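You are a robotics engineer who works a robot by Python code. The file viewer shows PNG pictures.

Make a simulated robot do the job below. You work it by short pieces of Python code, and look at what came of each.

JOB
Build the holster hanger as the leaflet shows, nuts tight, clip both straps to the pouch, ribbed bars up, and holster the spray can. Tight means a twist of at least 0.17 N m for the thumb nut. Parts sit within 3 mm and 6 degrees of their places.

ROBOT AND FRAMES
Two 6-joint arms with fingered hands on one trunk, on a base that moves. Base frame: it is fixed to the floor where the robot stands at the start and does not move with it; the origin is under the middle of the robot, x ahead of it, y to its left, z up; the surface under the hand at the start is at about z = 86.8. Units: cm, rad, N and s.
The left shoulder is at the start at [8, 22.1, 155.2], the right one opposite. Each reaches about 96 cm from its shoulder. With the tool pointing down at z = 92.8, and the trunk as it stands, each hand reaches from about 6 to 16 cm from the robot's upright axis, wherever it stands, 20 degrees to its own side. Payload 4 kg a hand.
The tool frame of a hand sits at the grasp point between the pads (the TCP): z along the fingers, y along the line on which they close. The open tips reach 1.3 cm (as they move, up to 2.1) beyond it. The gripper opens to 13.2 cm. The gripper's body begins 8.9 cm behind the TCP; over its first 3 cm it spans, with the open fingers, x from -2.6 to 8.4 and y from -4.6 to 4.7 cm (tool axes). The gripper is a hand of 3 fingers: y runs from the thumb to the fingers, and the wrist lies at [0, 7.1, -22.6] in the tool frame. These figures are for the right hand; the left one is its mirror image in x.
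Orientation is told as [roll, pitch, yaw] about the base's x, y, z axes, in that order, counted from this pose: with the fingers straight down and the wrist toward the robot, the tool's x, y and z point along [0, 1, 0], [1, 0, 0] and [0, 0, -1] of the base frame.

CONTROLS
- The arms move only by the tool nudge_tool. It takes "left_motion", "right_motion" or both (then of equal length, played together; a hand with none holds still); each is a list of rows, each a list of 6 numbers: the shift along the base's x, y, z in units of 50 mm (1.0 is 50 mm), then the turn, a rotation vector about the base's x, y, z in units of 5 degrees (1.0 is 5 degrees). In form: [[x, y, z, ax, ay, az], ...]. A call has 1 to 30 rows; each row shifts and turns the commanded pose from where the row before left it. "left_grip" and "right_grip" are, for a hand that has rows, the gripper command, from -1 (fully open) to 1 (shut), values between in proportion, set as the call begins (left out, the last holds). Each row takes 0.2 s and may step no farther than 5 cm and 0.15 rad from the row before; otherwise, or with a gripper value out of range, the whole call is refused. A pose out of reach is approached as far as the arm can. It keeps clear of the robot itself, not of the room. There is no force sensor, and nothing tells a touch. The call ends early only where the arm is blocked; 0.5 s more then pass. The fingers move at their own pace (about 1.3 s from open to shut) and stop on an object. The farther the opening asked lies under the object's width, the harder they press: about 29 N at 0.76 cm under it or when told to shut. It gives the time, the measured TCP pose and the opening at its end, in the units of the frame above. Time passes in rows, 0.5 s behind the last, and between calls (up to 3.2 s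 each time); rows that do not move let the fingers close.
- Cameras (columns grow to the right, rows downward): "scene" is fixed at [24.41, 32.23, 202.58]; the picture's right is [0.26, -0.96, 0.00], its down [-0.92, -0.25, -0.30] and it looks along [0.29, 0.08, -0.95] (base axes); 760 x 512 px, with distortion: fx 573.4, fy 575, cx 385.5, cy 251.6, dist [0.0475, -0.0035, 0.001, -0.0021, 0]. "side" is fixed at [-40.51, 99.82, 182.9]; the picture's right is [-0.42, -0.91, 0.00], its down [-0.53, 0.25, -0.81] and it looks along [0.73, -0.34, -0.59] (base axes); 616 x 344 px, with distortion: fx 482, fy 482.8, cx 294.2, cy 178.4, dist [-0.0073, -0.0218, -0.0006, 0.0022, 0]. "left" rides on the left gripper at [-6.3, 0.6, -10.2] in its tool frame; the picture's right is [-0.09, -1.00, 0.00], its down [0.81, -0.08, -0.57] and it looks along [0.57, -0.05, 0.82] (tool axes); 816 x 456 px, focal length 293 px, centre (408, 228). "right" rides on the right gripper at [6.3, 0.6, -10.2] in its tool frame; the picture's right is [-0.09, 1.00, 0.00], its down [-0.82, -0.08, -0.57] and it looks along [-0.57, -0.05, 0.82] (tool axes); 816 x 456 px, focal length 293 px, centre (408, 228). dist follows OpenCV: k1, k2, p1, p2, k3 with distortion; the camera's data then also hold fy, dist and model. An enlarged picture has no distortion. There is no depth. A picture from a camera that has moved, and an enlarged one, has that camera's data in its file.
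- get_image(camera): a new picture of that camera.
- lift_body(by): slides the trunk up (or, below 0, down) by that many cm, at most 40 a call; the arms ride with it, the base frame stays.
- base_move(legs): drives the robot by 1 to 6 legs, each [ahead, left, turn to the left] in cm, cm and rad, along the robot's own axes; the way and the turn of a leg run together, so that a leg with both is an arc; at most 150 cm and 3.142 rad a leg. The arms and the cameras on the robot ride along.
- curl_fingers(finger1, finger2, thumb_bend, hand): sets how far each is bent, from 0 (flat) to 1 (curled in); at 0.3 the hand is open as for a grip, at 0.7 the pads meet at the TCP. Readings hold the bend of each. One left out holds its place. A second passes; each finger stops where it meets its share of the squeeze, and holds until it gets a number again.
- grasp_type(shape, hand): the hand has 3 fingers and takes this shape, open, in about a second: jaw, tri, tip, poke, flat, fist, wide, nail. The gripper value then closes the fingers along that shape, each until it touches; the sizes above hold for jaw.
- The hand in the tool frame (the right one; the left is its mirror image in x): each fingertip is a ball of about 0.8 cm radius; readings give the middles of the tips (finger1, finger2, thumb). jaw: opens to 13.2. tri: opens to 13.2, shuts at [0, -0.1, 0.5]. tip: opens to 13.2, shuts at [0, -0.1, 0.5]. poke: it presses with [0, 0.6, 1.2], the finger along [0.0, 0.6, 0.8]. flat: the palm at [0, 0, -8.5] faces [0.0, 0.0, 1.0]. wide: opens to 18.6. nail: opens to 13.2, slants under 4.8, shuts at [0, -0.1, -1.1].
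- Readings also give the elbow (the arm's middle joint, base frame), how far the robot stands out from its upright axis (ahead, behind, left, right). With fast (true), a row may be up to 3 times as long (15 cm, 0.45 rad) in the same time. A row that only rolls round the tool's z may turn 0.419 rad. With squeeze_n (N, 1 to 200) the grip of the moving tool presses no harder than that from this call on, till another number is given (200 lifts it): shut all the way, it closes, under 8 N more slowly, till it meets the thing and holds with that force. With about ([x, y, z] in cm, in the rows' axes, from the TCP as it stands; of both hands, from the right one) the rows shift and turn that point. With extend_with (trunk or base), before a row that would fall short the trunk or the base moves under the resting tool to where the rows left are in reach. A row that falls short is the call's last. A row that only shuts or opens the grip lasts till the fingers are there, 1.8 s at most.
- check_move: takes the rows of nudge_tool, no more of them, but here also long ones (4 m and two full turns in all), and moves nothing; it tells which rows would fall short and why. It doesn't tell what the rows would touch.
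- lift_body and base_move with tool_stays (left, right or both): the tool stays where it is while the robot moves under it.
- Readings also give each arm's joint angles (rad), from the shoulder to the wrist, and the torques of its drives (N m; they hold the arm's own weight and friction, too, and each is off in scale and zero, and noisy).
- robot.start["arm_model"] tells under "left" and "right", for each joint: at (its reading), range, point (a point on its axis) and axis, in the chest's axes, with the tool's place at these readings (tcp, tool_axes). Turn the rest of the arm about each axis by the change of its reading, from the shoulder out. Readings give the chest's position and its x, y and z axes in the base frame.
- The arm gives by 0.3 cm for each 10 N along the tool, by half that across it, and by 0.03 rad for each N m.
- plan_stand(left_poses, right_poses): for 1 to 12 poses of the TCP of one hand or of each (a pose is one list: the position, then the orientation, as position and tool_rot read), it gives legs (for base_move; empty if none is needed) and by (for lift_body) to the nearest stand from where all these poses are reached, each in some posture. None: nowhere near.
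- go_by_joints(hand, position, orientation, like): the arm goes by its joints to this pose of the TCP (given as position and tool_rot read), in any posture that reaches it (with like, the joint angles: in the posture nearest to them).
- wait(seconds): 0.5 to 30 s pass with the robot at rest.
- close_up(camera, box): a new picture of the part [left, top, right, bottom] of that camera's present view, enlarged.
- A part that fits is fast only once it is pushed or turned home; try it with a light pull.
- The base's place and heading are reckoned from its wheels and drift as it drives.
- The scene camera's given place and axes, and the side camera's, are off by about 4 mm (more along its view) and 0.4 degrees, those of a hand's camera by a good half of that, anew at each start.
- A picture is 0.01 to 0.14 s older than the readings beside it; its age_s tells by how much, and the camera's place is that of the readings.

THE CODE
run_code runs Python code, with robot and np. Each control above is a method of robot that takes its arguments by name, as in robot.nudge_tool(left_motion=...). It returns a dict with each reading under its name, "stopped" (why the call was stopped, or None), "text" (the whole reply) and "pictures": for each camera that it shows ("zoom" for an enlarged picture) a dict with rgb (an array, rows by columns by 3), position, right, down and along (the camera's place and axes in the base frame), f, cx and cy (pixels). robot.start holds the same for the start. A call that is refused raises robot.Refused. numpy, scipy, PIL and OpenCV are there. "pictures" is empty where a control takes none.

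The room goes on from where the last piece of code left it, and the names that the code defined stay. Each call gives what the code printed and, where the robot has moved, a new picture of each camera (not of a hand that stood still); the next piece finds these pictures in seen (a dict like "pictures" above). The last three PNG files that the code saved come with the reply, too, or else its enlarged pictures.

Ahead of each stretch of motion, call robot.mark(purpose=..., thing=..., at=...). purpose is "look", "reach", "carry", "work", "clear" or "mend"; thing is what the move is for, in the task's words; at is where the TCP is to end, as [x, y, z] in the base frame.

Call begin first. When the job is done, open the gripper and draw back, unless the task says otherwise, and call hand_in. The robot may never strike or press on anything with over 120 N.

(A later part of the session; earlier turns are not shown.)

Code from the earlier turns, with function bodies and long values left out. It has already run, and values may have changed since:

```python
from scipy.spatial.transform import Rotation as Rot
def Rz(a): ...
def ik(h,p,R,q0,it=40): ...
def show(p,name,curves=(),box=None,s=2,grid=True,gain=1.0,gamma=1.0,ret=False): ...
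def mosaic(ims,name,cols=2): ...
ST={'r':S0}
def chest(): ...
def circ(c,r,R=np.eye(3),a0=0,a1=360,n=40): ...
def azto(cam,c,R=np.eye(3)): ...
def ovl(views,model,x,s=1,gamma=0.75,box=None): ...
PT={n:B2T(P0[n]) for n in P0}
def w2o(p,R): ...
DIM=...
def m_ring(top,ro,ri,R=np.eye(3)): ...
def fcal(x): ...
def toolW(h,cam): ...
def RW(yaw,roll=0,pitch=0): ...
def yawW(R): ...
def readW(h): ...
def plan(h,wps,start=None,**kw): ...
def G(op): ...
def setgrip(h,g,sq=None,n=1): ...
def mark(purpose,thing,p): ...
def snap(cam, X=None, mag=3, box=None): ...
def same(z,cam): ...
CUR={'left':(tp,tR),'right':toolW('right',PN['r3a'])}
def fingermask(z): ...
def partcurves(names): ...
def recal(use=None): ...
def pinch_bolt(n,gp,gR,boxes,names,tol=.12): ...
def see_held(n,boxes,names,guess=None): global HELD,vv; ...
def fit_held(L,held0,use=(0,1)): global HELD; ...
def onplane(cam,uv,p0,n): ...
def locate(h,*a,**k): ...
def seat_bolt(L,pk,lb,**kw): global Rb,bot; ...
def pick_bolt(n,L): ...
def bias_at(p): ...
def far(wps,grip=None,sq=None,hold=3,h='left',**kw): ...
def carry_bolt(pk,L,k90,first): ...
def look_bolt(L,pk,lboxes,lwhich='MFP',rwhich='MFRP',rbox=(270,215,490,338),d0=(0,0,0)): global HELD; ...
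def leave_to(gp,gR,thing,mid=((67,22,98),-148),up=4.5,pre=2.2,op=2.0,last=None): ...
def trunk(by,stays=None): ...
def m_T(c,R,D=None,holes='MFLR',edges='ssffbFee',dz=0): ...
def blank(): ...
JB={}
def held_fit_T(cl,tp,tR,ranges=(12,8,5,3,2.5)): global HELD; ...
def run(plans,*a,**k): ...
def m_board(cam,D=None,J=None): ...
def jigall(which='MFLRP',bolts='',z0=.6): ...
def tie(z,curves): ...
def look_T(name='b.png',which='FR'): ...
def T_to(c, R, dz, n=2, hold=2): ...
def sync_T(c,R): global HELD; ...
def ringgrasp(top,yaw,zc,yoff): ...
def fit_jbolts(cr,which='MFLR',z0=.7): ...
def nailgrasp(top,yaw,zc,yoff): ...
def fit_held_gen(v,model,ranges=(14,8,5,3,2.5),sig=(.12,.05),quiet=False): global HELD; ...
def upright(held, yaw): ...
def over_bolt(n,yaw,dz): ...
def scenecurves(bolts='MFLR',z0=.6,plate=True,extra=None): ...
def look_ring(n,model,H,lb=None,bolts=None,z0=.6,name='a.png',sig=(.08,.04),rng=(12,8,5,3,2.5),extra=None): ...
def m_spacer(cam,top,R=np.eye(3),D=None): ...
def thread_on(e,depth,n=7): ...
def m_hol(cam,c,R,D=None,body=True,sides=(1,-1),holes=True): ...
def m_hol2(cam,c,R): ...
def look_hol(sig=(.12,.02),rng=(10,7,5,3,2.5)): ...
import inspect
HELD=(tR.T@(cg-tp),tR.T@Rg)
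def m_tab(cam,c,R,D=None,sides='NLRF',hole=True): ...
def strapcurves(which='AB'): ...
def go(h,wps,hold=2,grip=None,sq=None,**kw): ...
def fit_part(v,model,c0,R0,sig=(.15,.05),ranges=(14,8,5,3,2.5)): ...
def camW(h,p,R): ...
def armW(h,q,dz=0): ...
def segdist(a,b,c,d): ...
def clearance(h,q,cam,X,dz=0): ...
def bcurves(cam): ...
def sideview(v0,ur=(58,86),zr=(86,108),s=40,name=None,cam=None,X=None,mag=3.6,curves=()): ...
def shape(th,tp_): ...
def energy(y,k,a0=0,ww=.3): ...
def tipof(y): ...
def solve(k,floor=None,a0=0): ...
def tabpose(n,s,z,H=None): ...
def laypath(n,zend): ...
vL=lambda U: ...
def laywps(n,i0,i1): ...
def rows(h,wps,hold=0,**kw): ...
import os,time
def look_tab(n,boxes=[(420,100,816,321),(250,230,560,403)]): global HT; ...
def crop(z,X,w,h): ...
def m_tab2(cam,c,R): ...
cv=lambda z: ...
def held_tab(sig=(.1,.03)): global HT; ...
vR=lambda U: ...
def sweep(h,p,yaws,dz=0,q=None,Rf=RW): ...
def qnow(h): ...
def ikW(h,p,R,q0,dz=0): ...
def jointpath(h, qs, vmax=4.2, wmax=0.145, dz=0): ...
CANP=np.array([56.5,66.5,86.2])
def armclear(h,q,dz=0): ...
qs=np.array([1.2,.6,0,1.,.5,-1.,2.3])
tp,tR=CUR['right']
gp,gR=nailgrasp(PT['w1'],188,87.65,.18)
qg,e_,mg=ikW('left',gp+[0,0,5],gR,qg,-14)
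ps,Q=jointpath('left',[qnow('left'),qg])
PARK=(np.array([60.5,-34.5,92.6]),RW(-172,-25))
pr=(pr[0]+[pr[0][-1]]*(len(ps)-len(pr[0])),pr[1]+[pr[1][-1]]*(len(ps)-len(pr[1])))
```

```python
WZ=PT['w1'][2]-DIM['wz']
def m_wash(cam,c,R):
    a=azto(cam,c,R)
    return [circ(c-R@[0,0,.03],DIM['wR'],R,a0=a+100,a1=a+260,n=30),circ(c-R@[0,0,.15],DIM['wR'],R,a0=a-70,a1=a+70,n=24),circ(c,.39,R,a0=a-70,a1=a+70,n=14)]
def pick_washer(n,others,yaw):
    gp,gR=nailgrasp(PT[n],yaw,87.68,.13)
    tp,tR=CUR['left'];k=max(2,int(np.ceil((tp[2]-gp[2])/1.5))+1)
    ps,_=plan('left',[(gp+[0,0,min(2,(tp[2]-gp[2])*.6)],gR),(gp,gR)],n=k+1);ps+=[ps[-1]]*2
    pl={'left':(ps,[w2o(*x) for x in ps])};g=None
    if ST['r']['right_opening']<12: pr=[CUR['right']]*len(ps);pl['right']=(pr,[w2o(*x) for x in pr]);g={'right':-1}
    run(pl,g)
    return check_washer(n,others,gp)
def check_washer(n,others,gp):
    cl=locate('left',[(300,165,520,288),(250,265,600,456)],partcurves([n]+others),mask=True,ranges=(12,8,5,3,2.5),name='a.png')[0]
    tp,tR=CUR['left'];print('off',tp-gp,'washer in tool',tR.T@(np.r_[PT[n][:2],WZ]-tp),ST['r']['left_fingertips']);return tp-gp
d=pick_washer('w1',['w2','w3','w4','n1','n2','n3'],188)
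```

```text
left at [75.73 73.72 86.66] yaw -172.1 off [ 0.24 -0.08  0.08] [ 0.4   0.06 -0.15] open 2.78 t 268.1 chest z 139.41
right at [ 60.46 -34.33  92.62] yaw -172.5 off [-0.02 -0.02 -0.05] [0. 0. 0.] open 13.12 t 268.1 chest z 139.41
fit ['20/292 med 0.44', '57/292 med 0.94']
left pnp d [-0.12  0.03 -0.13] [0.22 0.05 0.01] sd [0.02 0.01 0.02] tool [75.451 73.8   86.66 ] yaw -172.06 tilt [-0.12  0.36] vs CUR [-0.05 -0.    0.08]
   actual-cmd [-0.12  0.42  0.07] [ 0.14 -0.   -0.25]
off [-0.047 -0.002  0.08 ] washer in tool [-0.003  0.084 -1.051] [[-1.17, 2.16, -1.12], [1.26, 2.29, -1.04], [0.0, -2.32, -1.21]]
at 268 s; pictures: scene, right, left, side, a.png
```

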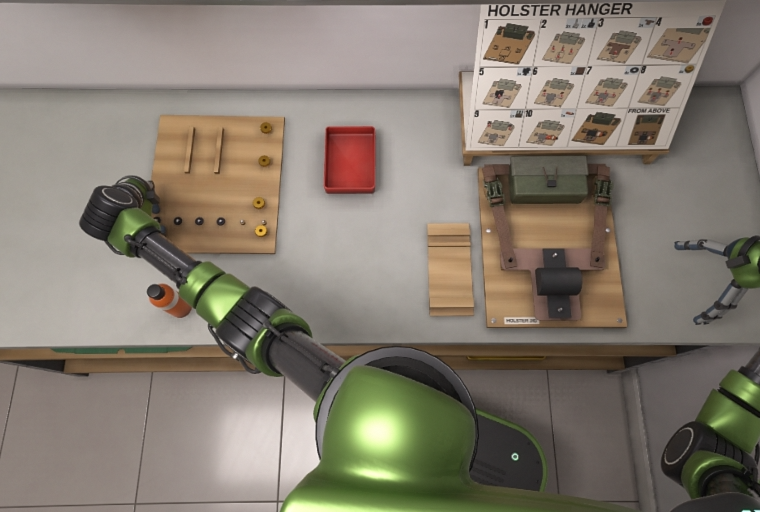

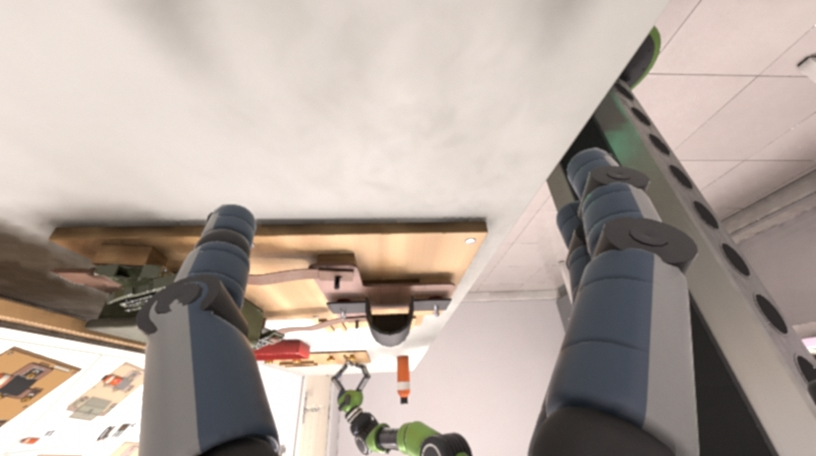

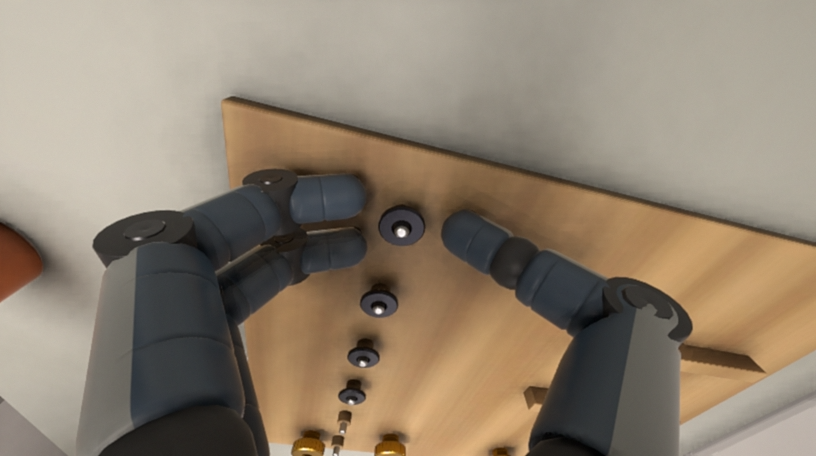

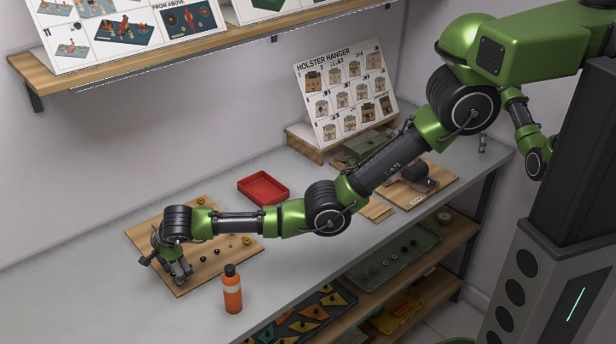

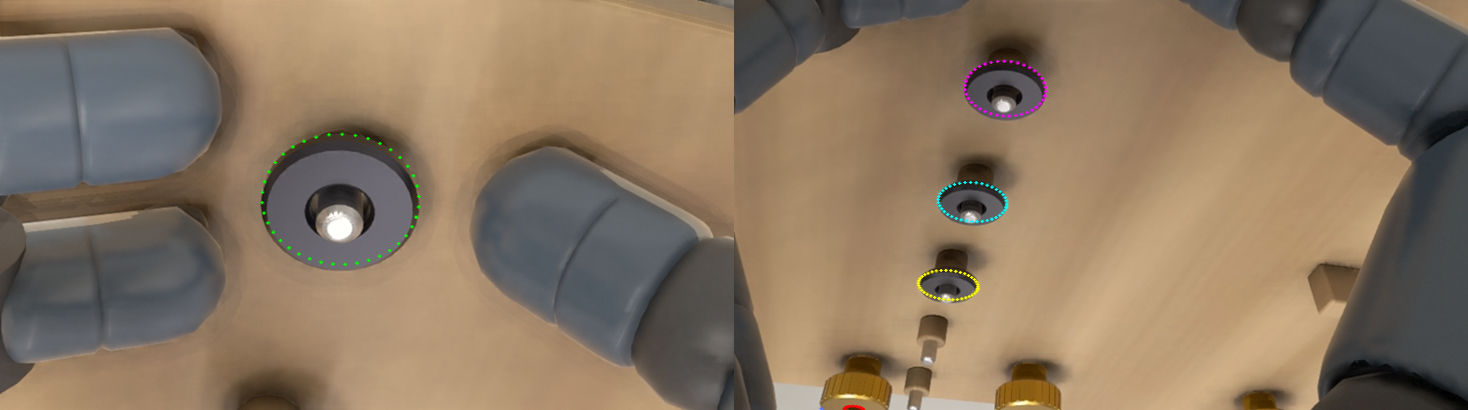

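```python
def m_wash(cam,c,R):
    a=azto(cam,c,R)
    return [circ(c+R@[0,0,.07],DIM['wR'],R,a0=a+100,a1=a+260,n=30),circ(c-R@[0,0,.1],DIM['wR'],R,a0=a-70,a1=a+70,n=24),circ(c+R@[0,0,.1],.39,R,n=24)]
def held_view(model,sig=(.06,.04),box=(340,180,476,256),ranges=(20,14,8,5,3),name='a.png'):
    global HELD
    z=snap('left',box=list(box));z['mask']=fingermask(z) if model is not m_wash else None
    if z['mask'] is None: del z['mask']
    tp,tR=toolW('left',z)
    c,R,m,x=fit_part([z],model,tp+tR@HELD[0],tR@HELD[1],sig=sig,ranges=ranges)
    HELD=(tR.T@(c-tp),tR.T@R);print('in tool',HELD[0],'axis',R[:,2],'open',ST['r']['left_opening'])
    return ovl([z],m,x,s=1)
tp,tR=CUR['left'];HELD=(tR.T@(np.r_[PT['w1'][:2],WZ]-tp),tR.T@np.eye(3))
WB=(335,190,471,266)
ims=held_view(m_wash,box=WB,sig=(.03,.01))
setgrip('left',1,sq=5)
mark('carry','washer',JB['R'])
rows('left',[(tp+[0,0,z],tR) for z in(.3,.8,1.6,2.4)])
ims+=held_view(m_wash,box=WB);mosaic(ims,'a.png');print(ST['r']['left_fingertips'])
```

```text
fit ['55/78 med 0.26']
part at [75.504 73.681 87.886] rot [ 0.5  0.3 -0. ] moved [ 0.003 -0.038  0.022]
in tool [ 0.035  0.087 -1.074] axis [ 0.005 -0.009  1.   ] open 2.78
left open 0.93 [[-1.16, 1.21, -1.15], [1.19, 1.21, -1.14], [0.04, -1.43, -1.14]] [0.72, 0.72, 0.54]
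left at [75.66 73.73 89.14] yaw -172.0 off [ 0.21 -0.07  0.08] [-0.04  0.04  0.09] open 0.03 t 270.9 chest z 139.4
fit ['10/78 med 0.71']
part at [75.57  73.635 90.054] rot [ 3.1 -1.8 -0. ] moved [ 0.024  0.051 -0.057]
in tool [-0.012  0.057 -1.017] axis [-0.031 -0.053  0.998] open 0.03
[[-1.19, 0.57, -1.13], [1.2, 0.62, -1.08], [0.01, -0.62, -1.17]]
at 271 s; pictures: scene, left, side, a.png
```

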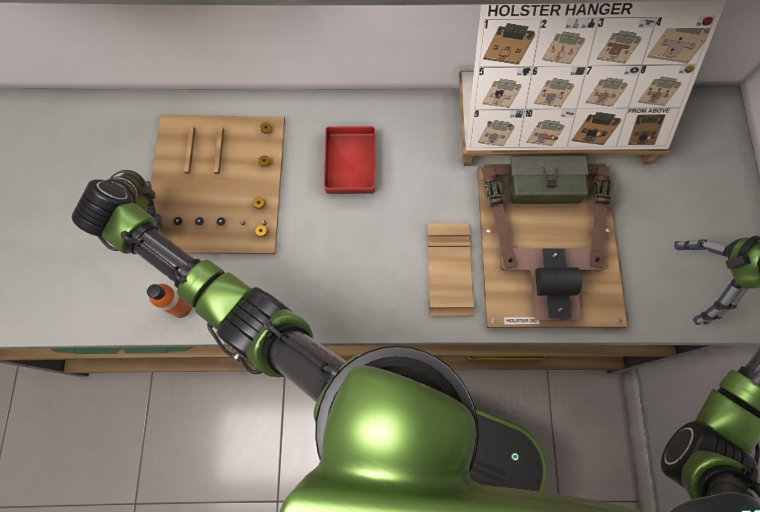

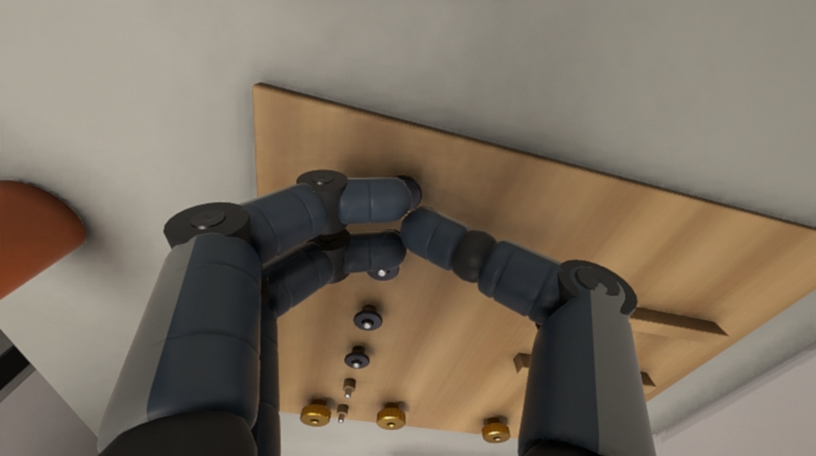

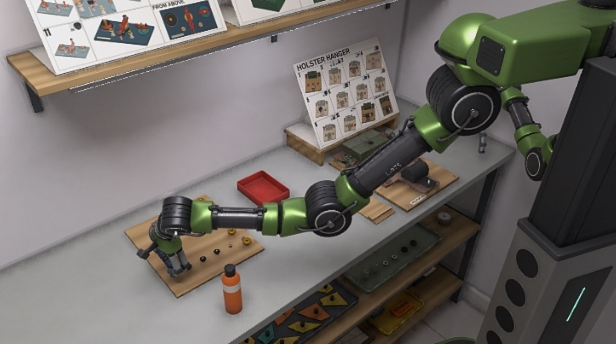

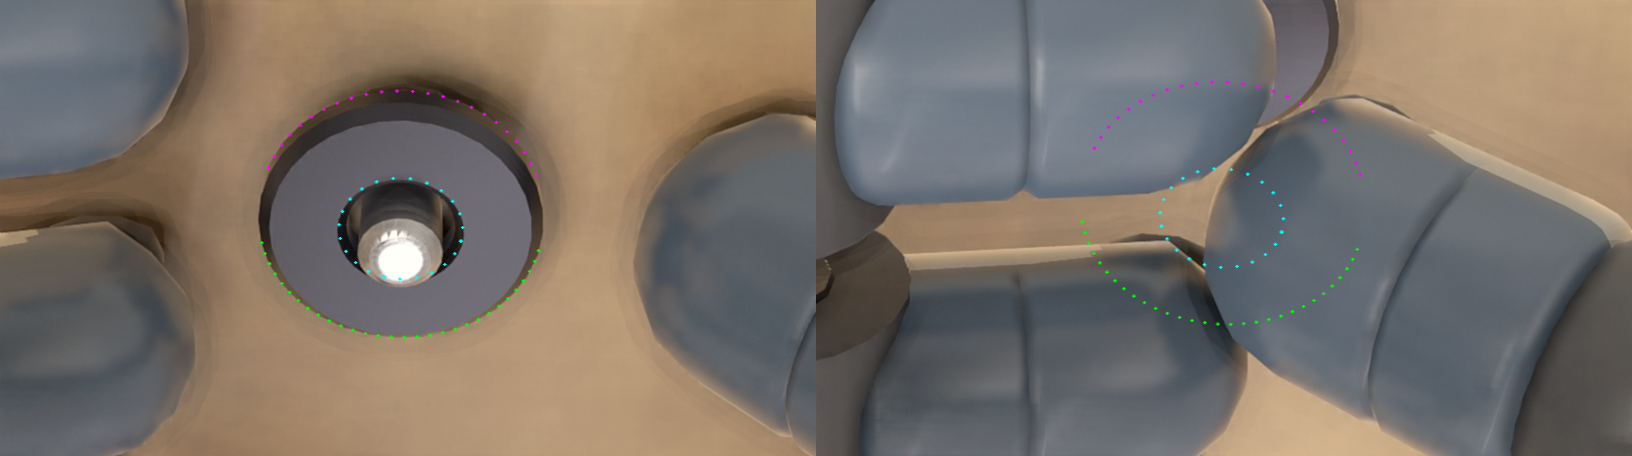

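```python
gp,gR=nailgrasp(PT['w1'],188,87.81+.4,.1)
mark('mend','washer',gp)
tp,tR=CUR['left']
ps=[(tp,tR)]+[(gp+[0,0,z],gR) for z in(2,1.9,1.6,1.0,.45,0,0,0)]
run({'left':(ps,[w2o(*x) for x in ps])},{'left':G(2.6)})
d=check_washer('w1',['w2','w3','w4','n1','n2','n3'],gp)
tp,tR=CUR['left'];HELD=(tR.T@(np.r_[PT['w1'][:2],WZ]-tp),tR.T@np.eye(3))
def sidez(X,cam='side',w=70,h=45,s=6):
    a=snap(cam,X,6);return show(a,None,[],s=s,box=crop(a,X,w,h),gamma=.6,grid=False)
ims=held_view(m_wash,box=WB,sig=(.05,.03));mosaic(ims+[sidez(PT['w1'])],'a.png')
```

```text
left at [75.75 73.88 87.17] yaw -172.0 off [0.28 0.09 0.06] [ 0.35 -0.01  0.03] open 2.58 t 272.7 chest z 139.4
fit ['42/292 med 0.34', '150/292 med 0.56']
left pnp d [-0.16  0.01 -0.36] [-0.29  0.07 -0.09] sd [0.01 0.   0.01] tool [75.55  73.831 87.015] yaw -172.16 tilt [-0.23 -0.11] vs CUR [ 0.08  0.03 -0.09]
   actual-cmd [-0.04  0.45 -0.02] [ 0.03  0.23 -0.41]
off [ 0.082  0.033 -0.095] washer in tool [ 0.023  0.188 -0.695] [[-1.23, 2.1, -1.12], [1.19, 2.06, -1.07], [0.06, -2.22, -1.26]]
fit ['68/78 med 0.35']
part at [75.55  73.805 87.951] rot [1.5 0.4 0.1] moved [ 0.    -0.021 -0.09 ]
in tool [ 0.045  0.191 -0.605] axis [ 0.007 -0.026  1.   ] open 2.58
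at 273 s; pictures: scene, left, side, a.png
```

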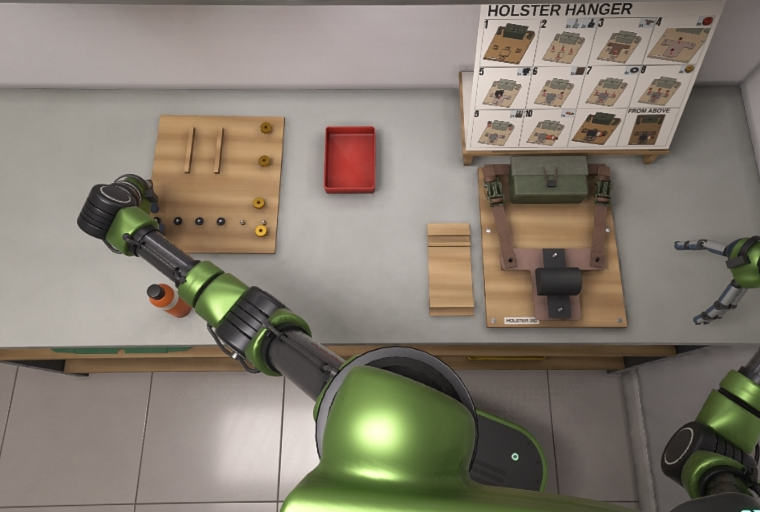

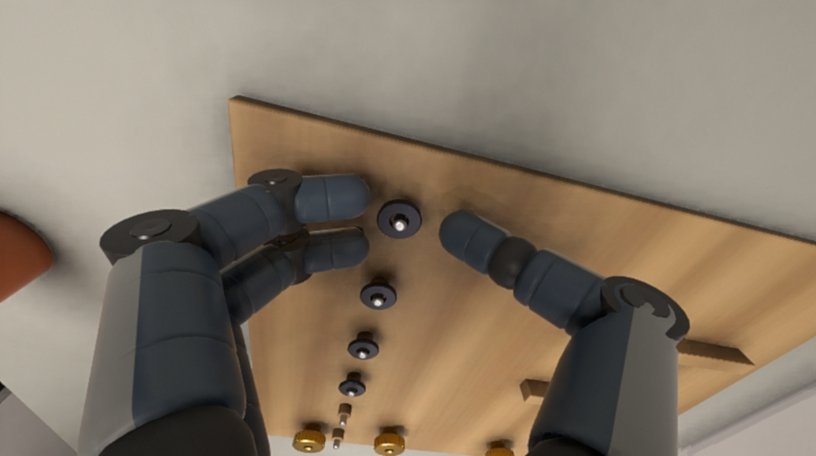

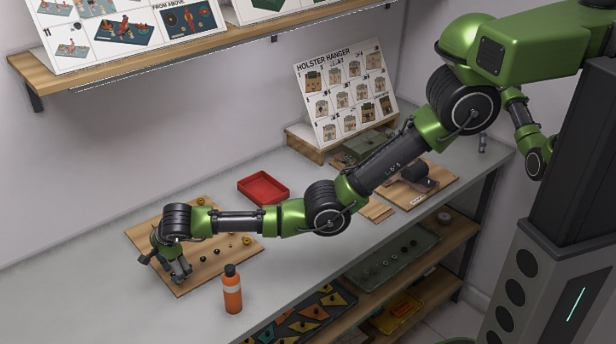

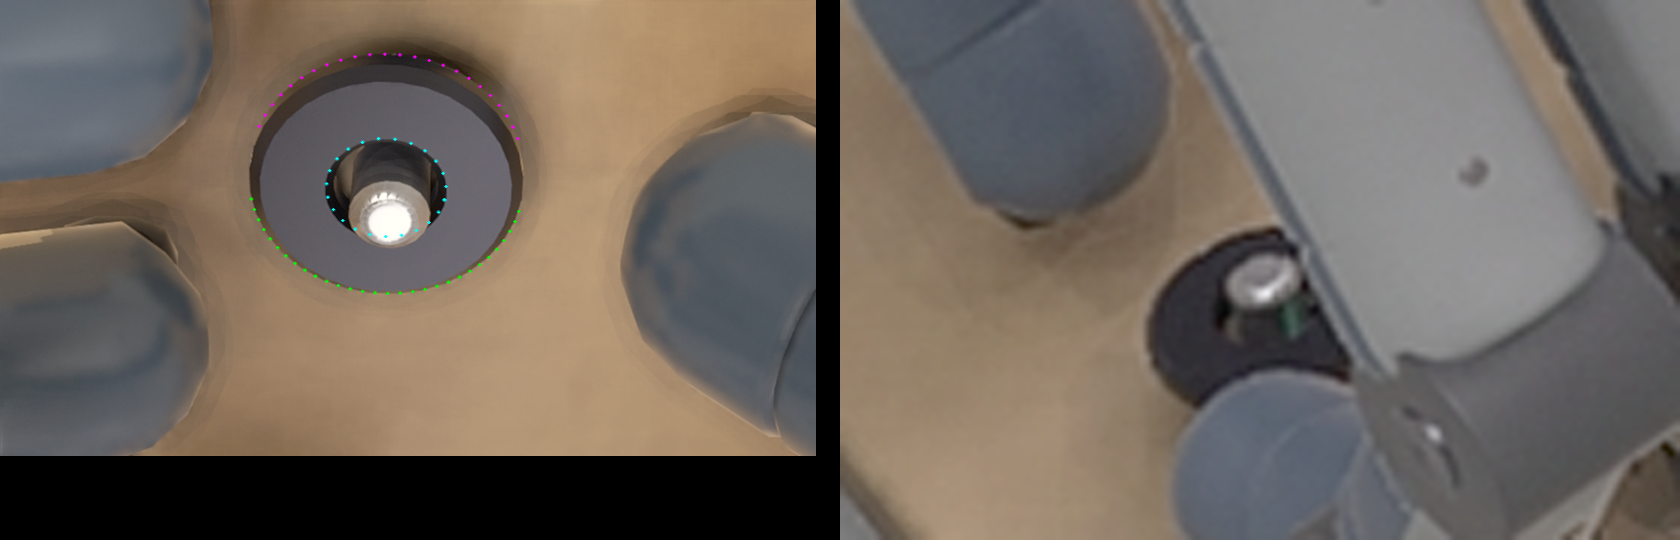

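```python
setgrip('left',1,sq=5)
ims=held_view(m_wash,box=WB,sig=(.08,.05))+[sidez(PT['w1'])]
tp,tR=CUR['left']
rows('left',[(tp+[0,0,z],tR) for z in(.1,.2,.3)],hold=1);print(ST['r']['left_fingertips'])
ims+=held_view(m_wash,box=WB,sig=(.08,.05))+[sidez(PT['w1'])];mosaic(ims,'a.png')
```

```text
left open 0.67 [[-1.22, 1.01, -1.05], [1.2, 1.21, -1.1], [0.06, -1.06, -1.32]] [0.74, 0.72, 0.56]
fit ['28/78 med 0.89']
part at [75.629 73.79  87.945] rot [ 3.8 -2.2 -0.2] moved [ 0.088 -0.011 -0.055]
in tool [ 0.068  0.104 -0.55 ] axis [-0.038 -0.066  0.997] open 0.67
left at [75.68 73.75 87.45] yaw -172.1 off [ 0.13 -0.08  0.13] [ 0.45 -0.19  0.07] open 0.6 t 275.1 chest z 139.4
[[-1.22, 1.01, -1.05], [1.22, 1.16, -1.04], [0.06, -1.06, -1.32]]
fit ['22/78 med 0.99']
part at [75.54  73.671 87.937] rot [ 5.   0.7 -0.1] moved [ 0.032  0.014 -0.062]
in tool [ 0.058  0.071 -0.488] axis [ 0.012 -0.088  0.996] open 0.6
at 275 s; pictures: scene, left, side, a.png
```

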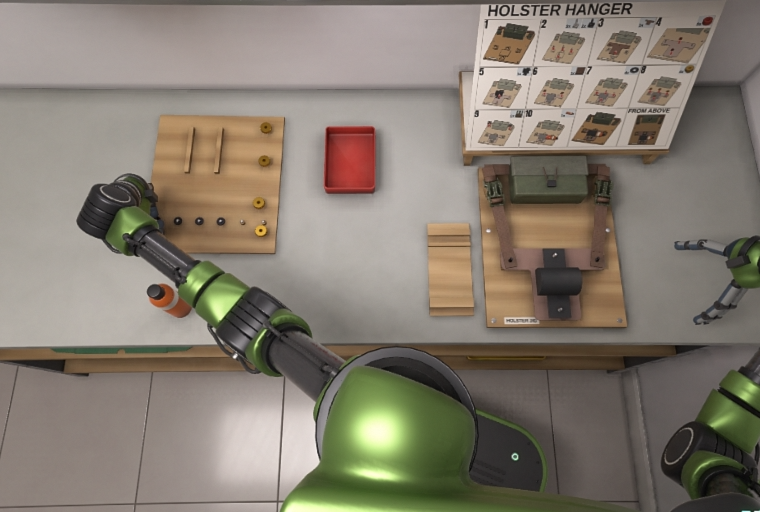

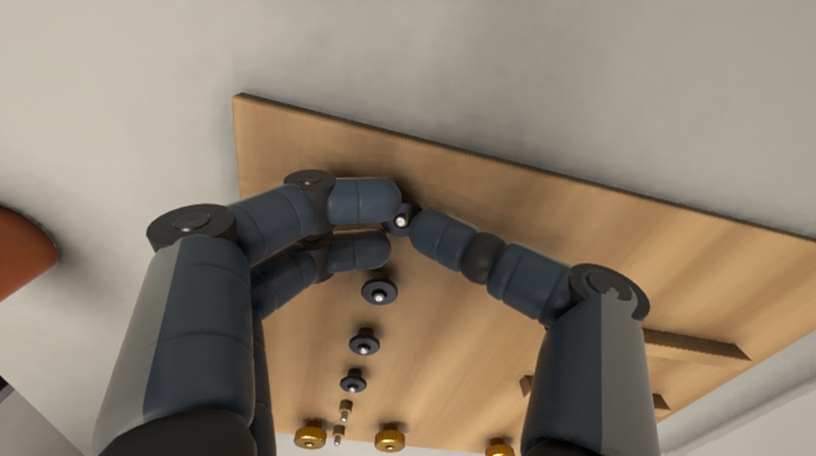

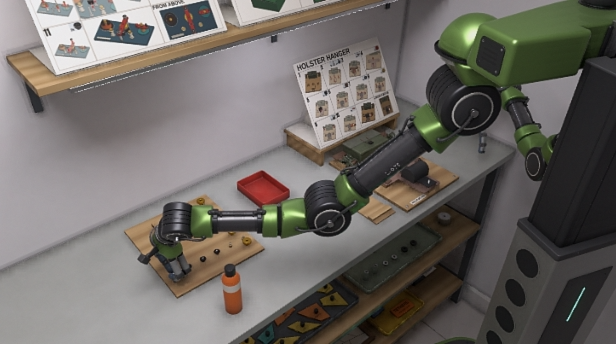

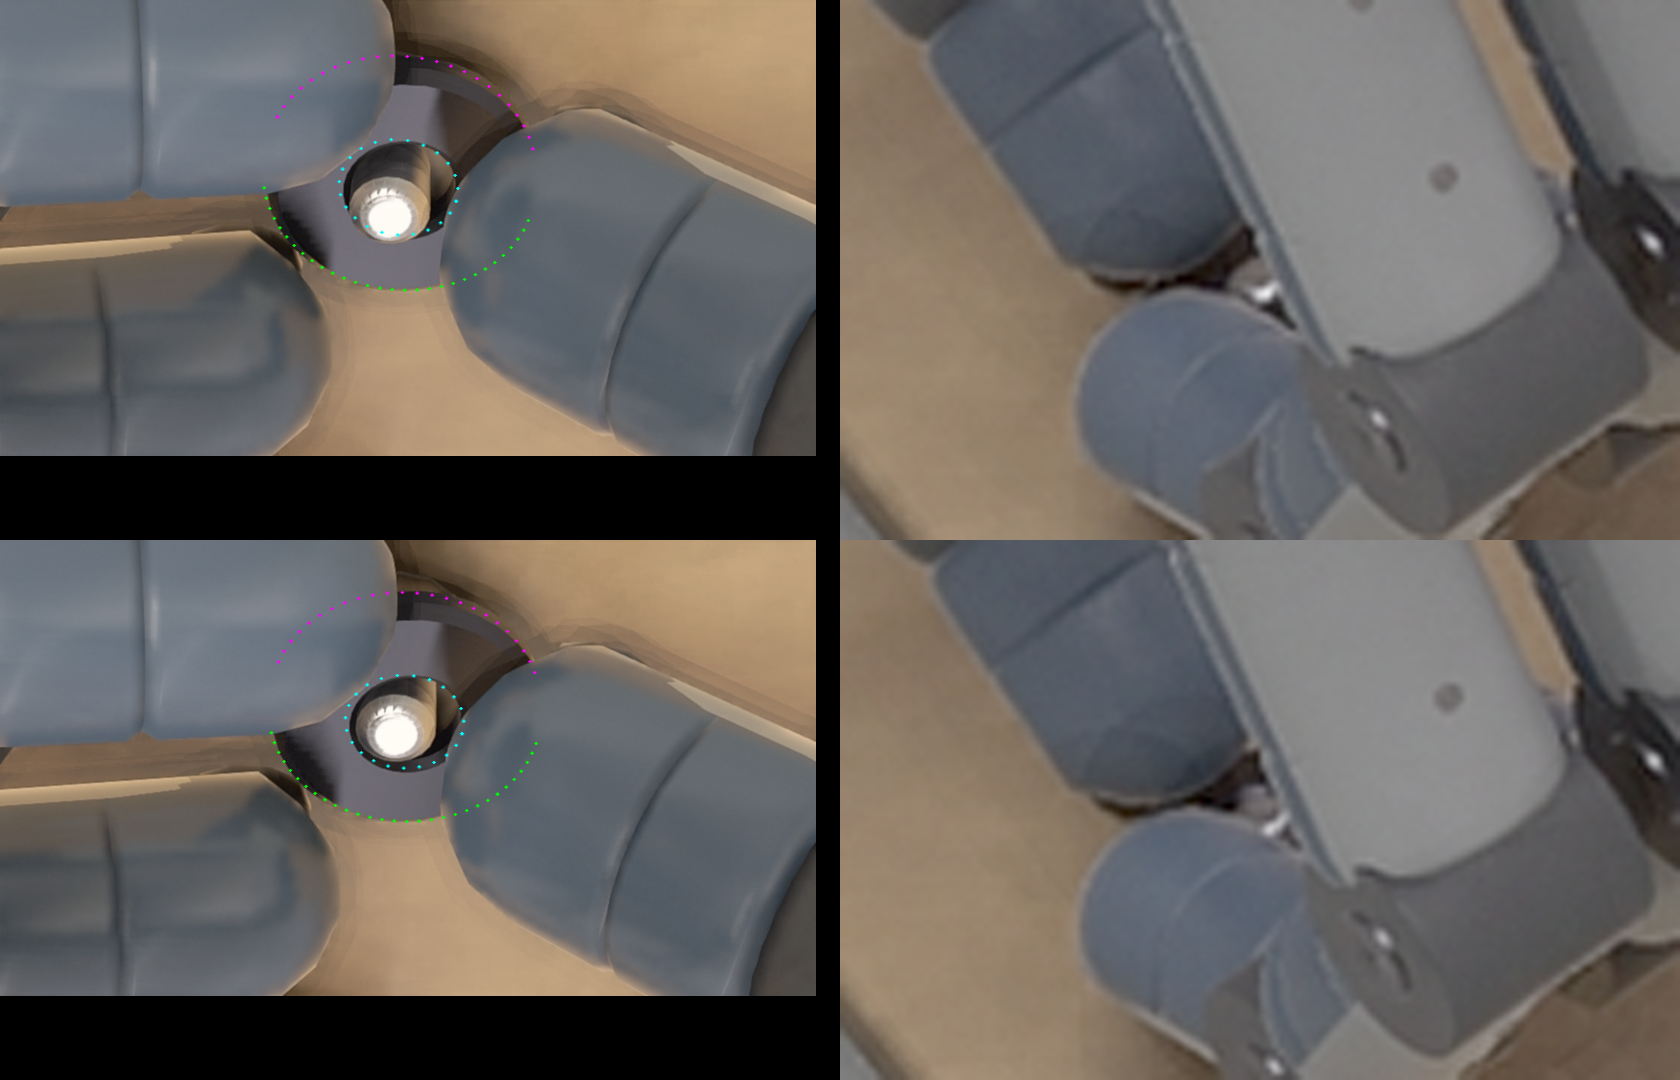

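```python
tp,tR=CUR['left']
mark('carry','washer',JB['R'])
rows('left',[(tp+[0,0,z],tR) for z in(.15,.35,.6,1.0,1.7,2.5)]);print(ST['r']['left_fingertips'])
ims=held_view(m_wash,box=WB,sig=(.08,.05))+[sidez(CUR['left'][0])];mosaic(ims,'a.png')
```

```text
left at [75.84 73.79 89.95] yaw -172.1 off [ 0.29 -0.04  0.13] [-0.02 -0.08  0.07] open 0.54 t 276.8 chest z 139.4
[[-1.21, 1.08, -1.01], [1.22, 1.16, -1.04], [0.05, -1.01, -1.36]]
fit ['40/78 med 0.43']
part at [75.778 73.711 90.343] rot [ 2.8  3.2 -0.1] moved [ 0.033  0.017 -0.042]
in tool [ 0.046  0.036 -0.446] axis [ 0.056 -0.049  0.997] open 0.54
at 277 s; pictures: scene, left, side, a.png
```

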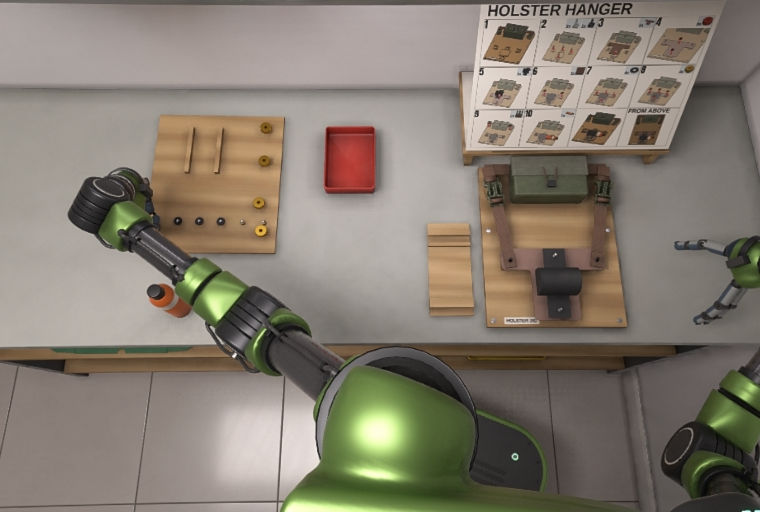

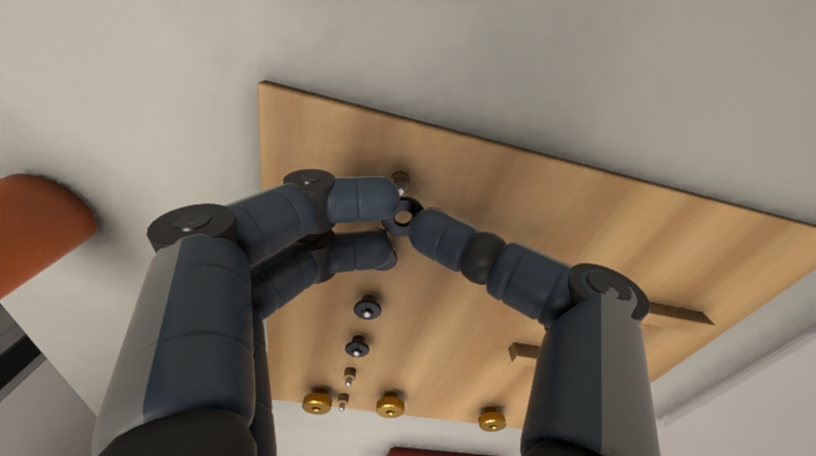

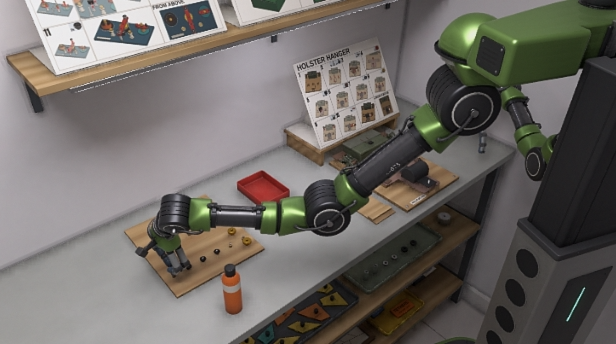

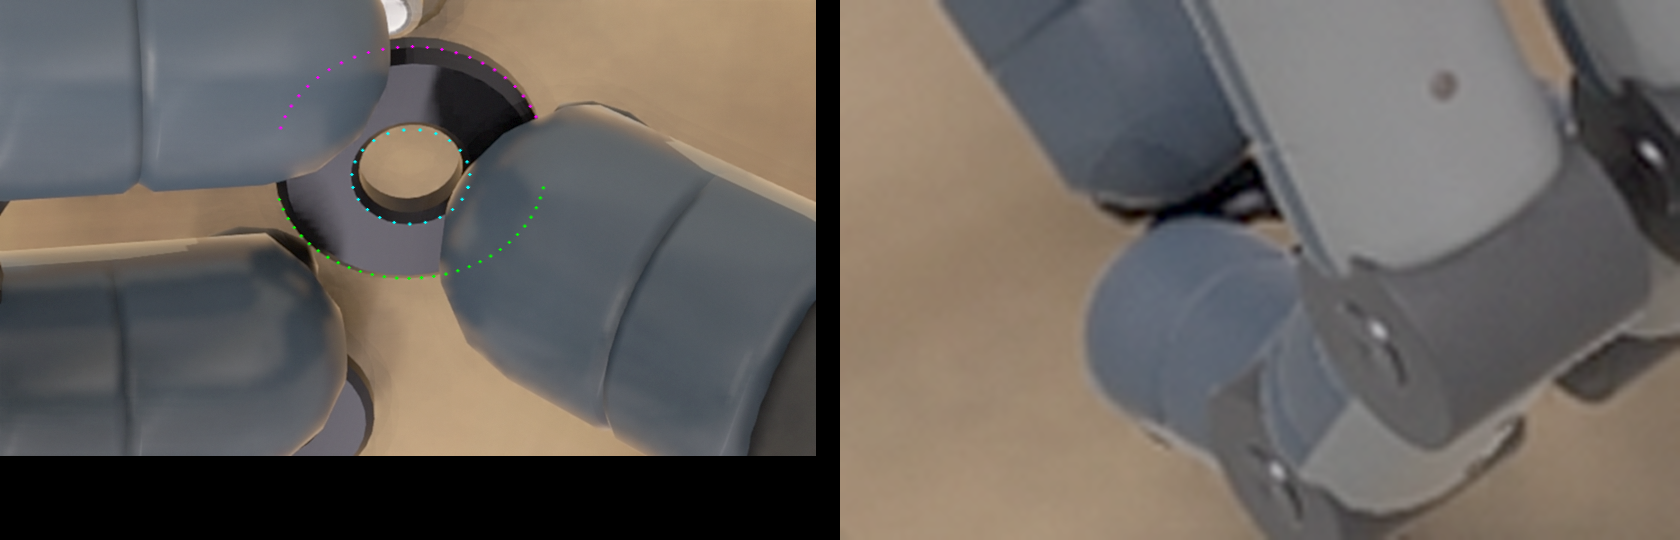

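```python
def simclear(ps,h='left'):
    q=qnow(h);out=[]
    for p,R in ps:
        q,e_,mg=ikW(h,p,R,q);out.append((mg,armclear(h,q),armW(h,q)[2][2:4,2].min()))
    out=np.array(out);print('min margin %.2f, can clearance %.1f, elbow z %.1f'%tuple(out.min(0)));return out.min(0)
def carry_to(n,yaw,dz,H=.1):
    tp,tR=CUR['left'];R=RW(yaw);p=JB[n]+[0,0,dz+H]-R@HELD[0];y0=yawW(tR)%360
    wps=[(tp+[-.5,-4,3.5],Rz(-.05)@tR),(np.array([70+(p[0]-66)*.3,32,96.5]),RW((y0+yaw)/2)),(p+[0,7 if n!='L' else 6,96.3-p[2]],RW(yaw+8)),(p+[0,0,3.2],R),(p,R)]
    if n=='L': wps[2]=(p+[0,6,4.5],RW(yaw+8))
    ps,_=plan('left',wps);m_=simclear(ps);assert m_[0]>.03 and m_[1]>2
    return go('left',wps,hold=2)
LB2=[(0,0,470,263),(346,0,816,263),(200,230,604,456)]
def look_part(n,model,H,lb=None,sig=(.08,.04),rng=(12,8,5,3,2.5),bolts=None,rmodel=None,show_pnp=False):
    global HELD
    others=bolts if bolts is not None else ''
    cl=locate('left',lb or LB2,scenecurves(others,.9),mask=True,ranges=(10,7,5,3,2.5),name='c.png' if show_pnp else None)[0]
    cr=locate('right',[(250,205,500,345)],scenecurves(others,.9),ranges=(8,5,3,2.5))[0]
    tp,tR=CUR['left'];c0=tp+tR@HELD[0]
    b=same(snap('left',c0,6),cl);d=same(snap('right',c0-[0,0,.6],6),cr)
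    if model is not m_wash: b['mask']=fingermask(b);d['mask']=fingermask(d)
    c,R,m,x=fit_part([b,d] if rmodel else [b],model,c0,tR@HELD[1],sig=sig,ranges=rng)
    HELD=(tR.T@(c-tp),tR.T@R);e=c-R@[0,0,H]-JB[n];print('>>> bottom - tip',e,'in tool',HELD[0],'axis',R[:,2],'open',ST['r']['left_opening'])
    tipc=[circ(JB[n],.197)]
    mosaic([show(b,None,model(b,c,R)+tipc,s=1.5,box=crop(b,c,250,170),gamma=.7,grid=False),show(d,None,model(d,c,R)+tipc,s=2.6,box=crop(d,c-[0,0,.5],150,98),gamma=.7,grid=False)],'a.png')
    return e,R
carry_to('R',77,.5)
e,R=look_part('R',m_wash,.1,bolts='MF',show_pnp=True)
```

```text
min margin 0.18, can clearance 5.6, elbow z 101.9
left at [ 66.42 -18.15  90.52] yaw 77.3 off [ 0.3  -0.21  0.26] [-0.45  0.1   0.26] open 0.32 t 283.6 chest z 139.46
fit ['60/392 med 0.68', '31/392 med 0.69', '77/392 med 0.31']
left pnp d [ 0.16  0.22 -0.06] [-0.28  0.21  0.3 ] sd [0.01 0.01 0.01] tool [ 66.429 -18.088  90.31 ] yaw 77.34 tilt [-0.49 -0.63] vs CUR [ 0.01  0.06 -0.21]
   actual-cmd [0.26 0.3  0.03] [-0.43  0.38 -0.07]
fit ['204/392 med 0.45']
right pnp d [ 0.06 -0.06 -0.06] [-0.13 -0.06  0.23] sd [0.02 0.01 0.01] tool [ 60.408 -34.662  92.663] yaw -172.39 tilt [-3.45 23.74] vs CUR [-0.07 -0.35 -0.01]
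fit ['37/78 med 0.40']
part at [ 66.429 -18.095  90.747] rot [   5.9   -3.  -110.5] moved [ 0.033 -0.057 -0.01 ]
>>> bottom - tip [ 0.352 -0.201  0.539] in tool [ 0.001 -0.013 -0.437] axis [-0.097 -0.014  0.995] open 0.32
at 284 s; pictures: scene, left, side, c.png, b.png, a.png
```

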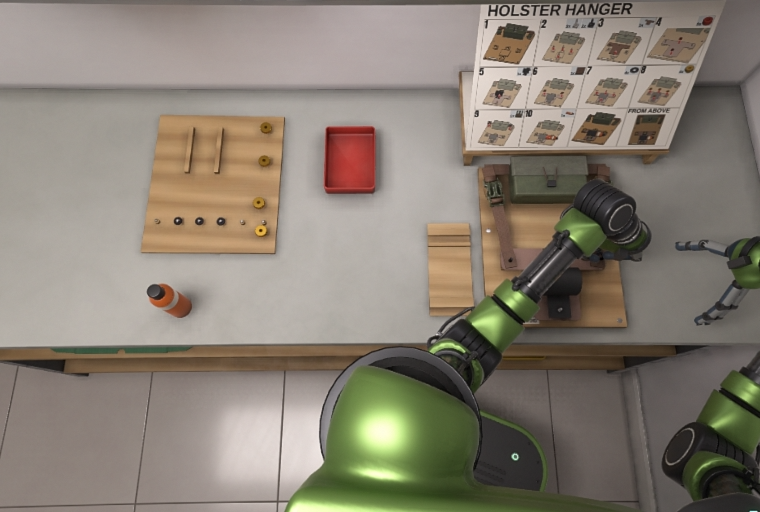

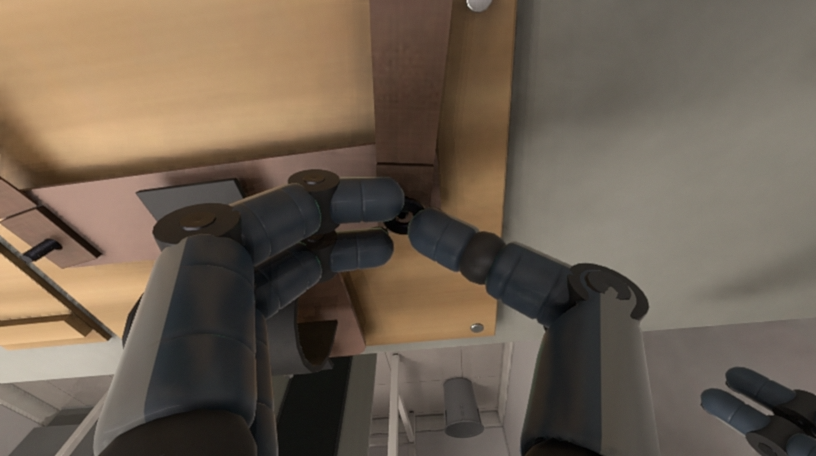

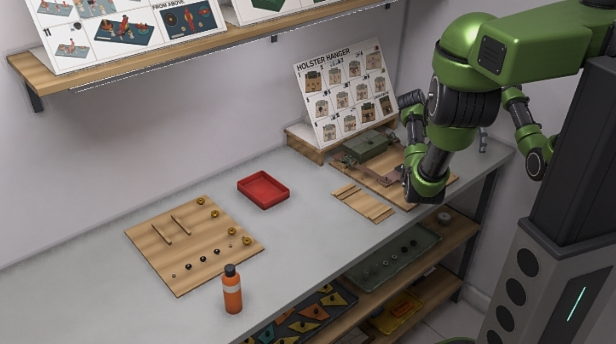

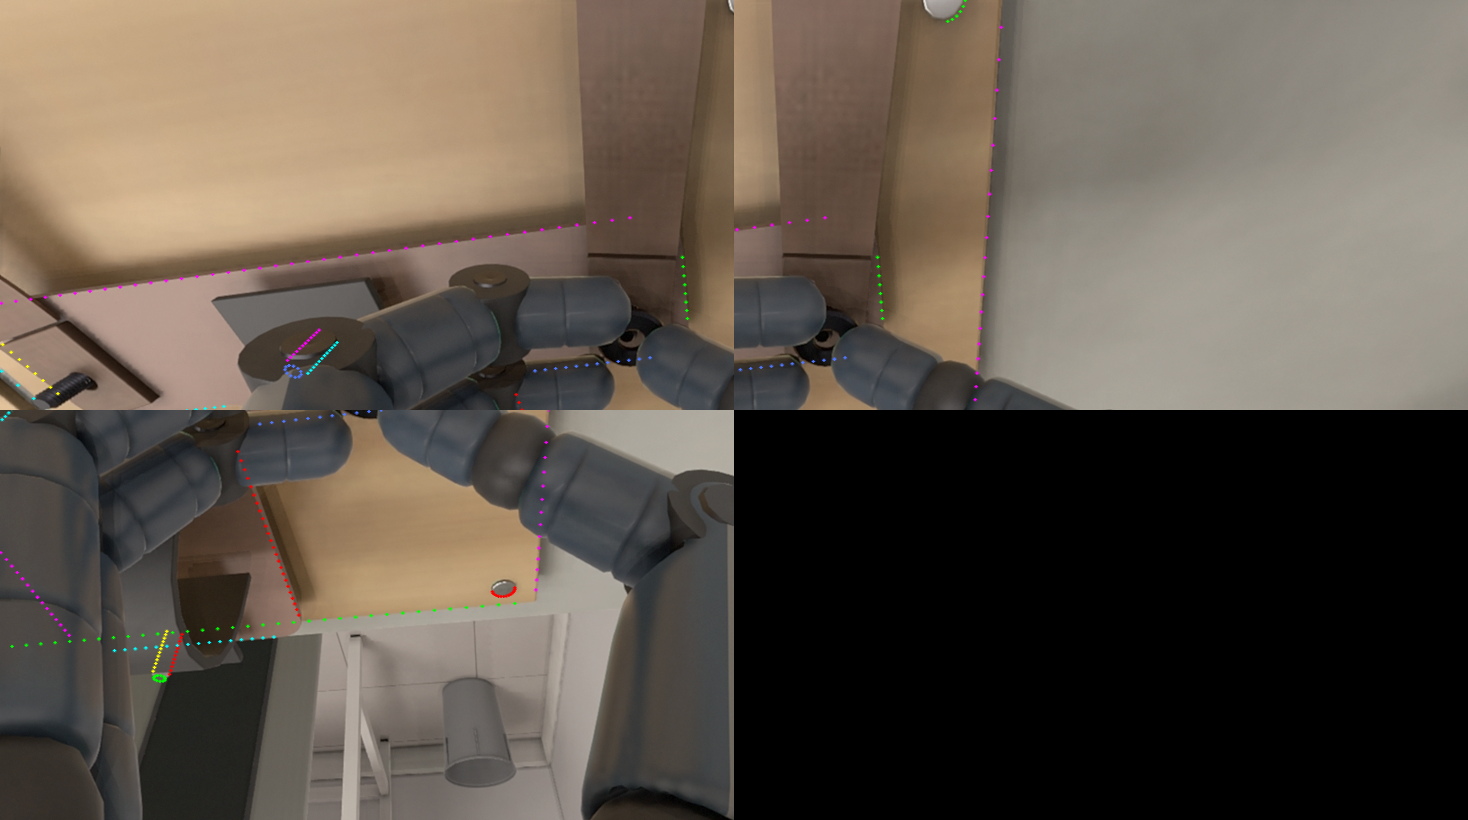

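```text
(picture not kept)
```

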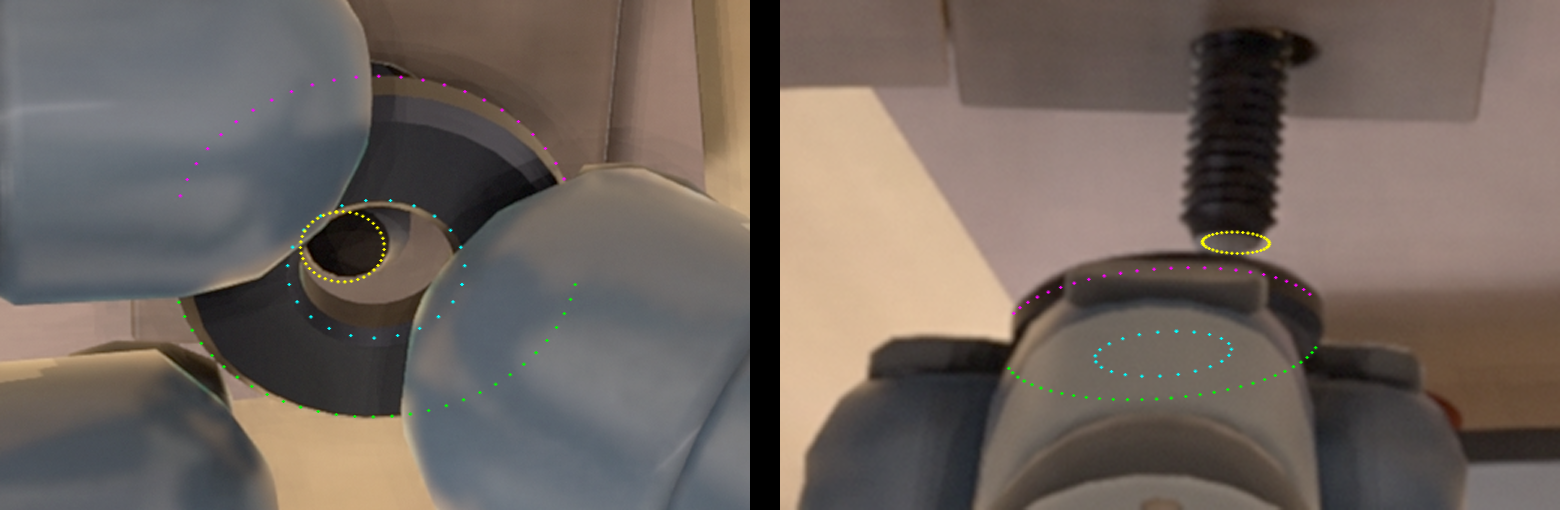

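```python
def centre(e,dz,k=.85):
    tp,tR=CUR['left'];p=tp-e*[k,k,1]+[0,0,dz]
    rows('left',[(np.r_[p[:2],(tp[2]+p[2])/2],tR),(p,tR)],hold=1)
def slip_on(e,depth):
    tp,tR=CUR['left'];p=tp-e*[.6,.6,1]
    rows('left',[(p+[0,0,max(e[2]-.1,0)*.5],tR),(p-[0,0,.2],tR),(p-[0,0,depth],tR)],hold=1)
centre(e+[-.03,0,-.06],.2)
e,R=look_part('R',m_wash,.1,bolts='MF')
if np.linalg.norm(e[:2])<.14 and ST['r']['left_opening']>.15:
    os.replace('a.png','d.png')
    slip_on(e,.55);e,R=look_part('R',m_wash,.1,bolts='MF')
```

```text
left at [ 65.92 -17.82  90.04] yaw 77.3 off [-0.24  0.1   0.01] [ 0.19 -0.39 -0.08] open 0.28 t 284.6 chest z 139.46
fit ['57/392 med 0.32', '33/392 med 0.21', '44/392 med 0.83']
left pnp d [0.27 0.19 0.13] [-0.08 -0.12  0.28] sd [0.01 0.01 0.02] tool [ 66.153 -17.836  90.102] yaw 77.37 tilt [-0.15 -0.37] vs CUR [-0.    0.08  0.07]
   actual-cmd [0.26 0.38 0.1 ] [-0.17  0.04 -0.03]
fit ['203/392 med 0.39']
right pnp d [ 0.07 -0.07 -0.05] [-0.14 -0.04  0.24] sd [0.02 0.01 0.01] tool [ 60.418 -34.679  92.662] yaw -172.38 tilt [-3.48 23.74] vs CUR [ 0.01 -0.02 -0.  ]
fit ['32/78 med 0.25']
part at [ 66.185 -17.816  90.554] rot [   7.4   -2.1 -110.4] moved [0.034 0.029 0.016]
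>>> bottom - tip [0.108 0.081 0.347] in tool [-0.026  0.023 -0.452] axis [-0.107 -0.037  0.994] open 0.28
left at [ 65.87 -17.93  89.04] yaw 77.3 off [-0.22 -0.05 -0.17] [-0.08 -0.05 -0.11] open 0.16 t 286.1 chest z 139.46
fit ['23/392 med 1.39', '17/392 med 0.35', '73/392 med 0.50']
left pnp d [ 0.24  0.2  -0.03] [-0.25  0.27  0.12] sd [0.01 0.02 0.01] tool [ 65.935 -17.969  89.04 ] yaw 77.19 tilt [-0.54 -0.53] vs CUR [-0.15 -0.08 -0.17]
   actual-cmd [ 0.11  0.3  -0.07] [-0.33  0.43 -0.22]
fit ['155/392 med 0.54']
right pnp d [-0.16  0.02 -0.09] [ 0.28  0.06 -0.36] sd [0.03 0.03 0.02] tool [ 60.273 -34.551  92.707] yaw -172.97 tilt [-3.3  24.15] vs CUR [-0.14  0.13  0.04]
fit ['16/78 med 0.90']
part at [ 65.989 -17.92   89.495] rot [   6.6   -2.1 -110.6] moved [0.019 0.028 0.003]
>>> bottom - tip [-0.089 -0.024 -0.712] in tool [-0.038  0.055 -0.456] axis [-0.099 -0.03   0.995] open 0.16
at 286 s; pictures: scene, left, side, d.png, b.png, a.png
```

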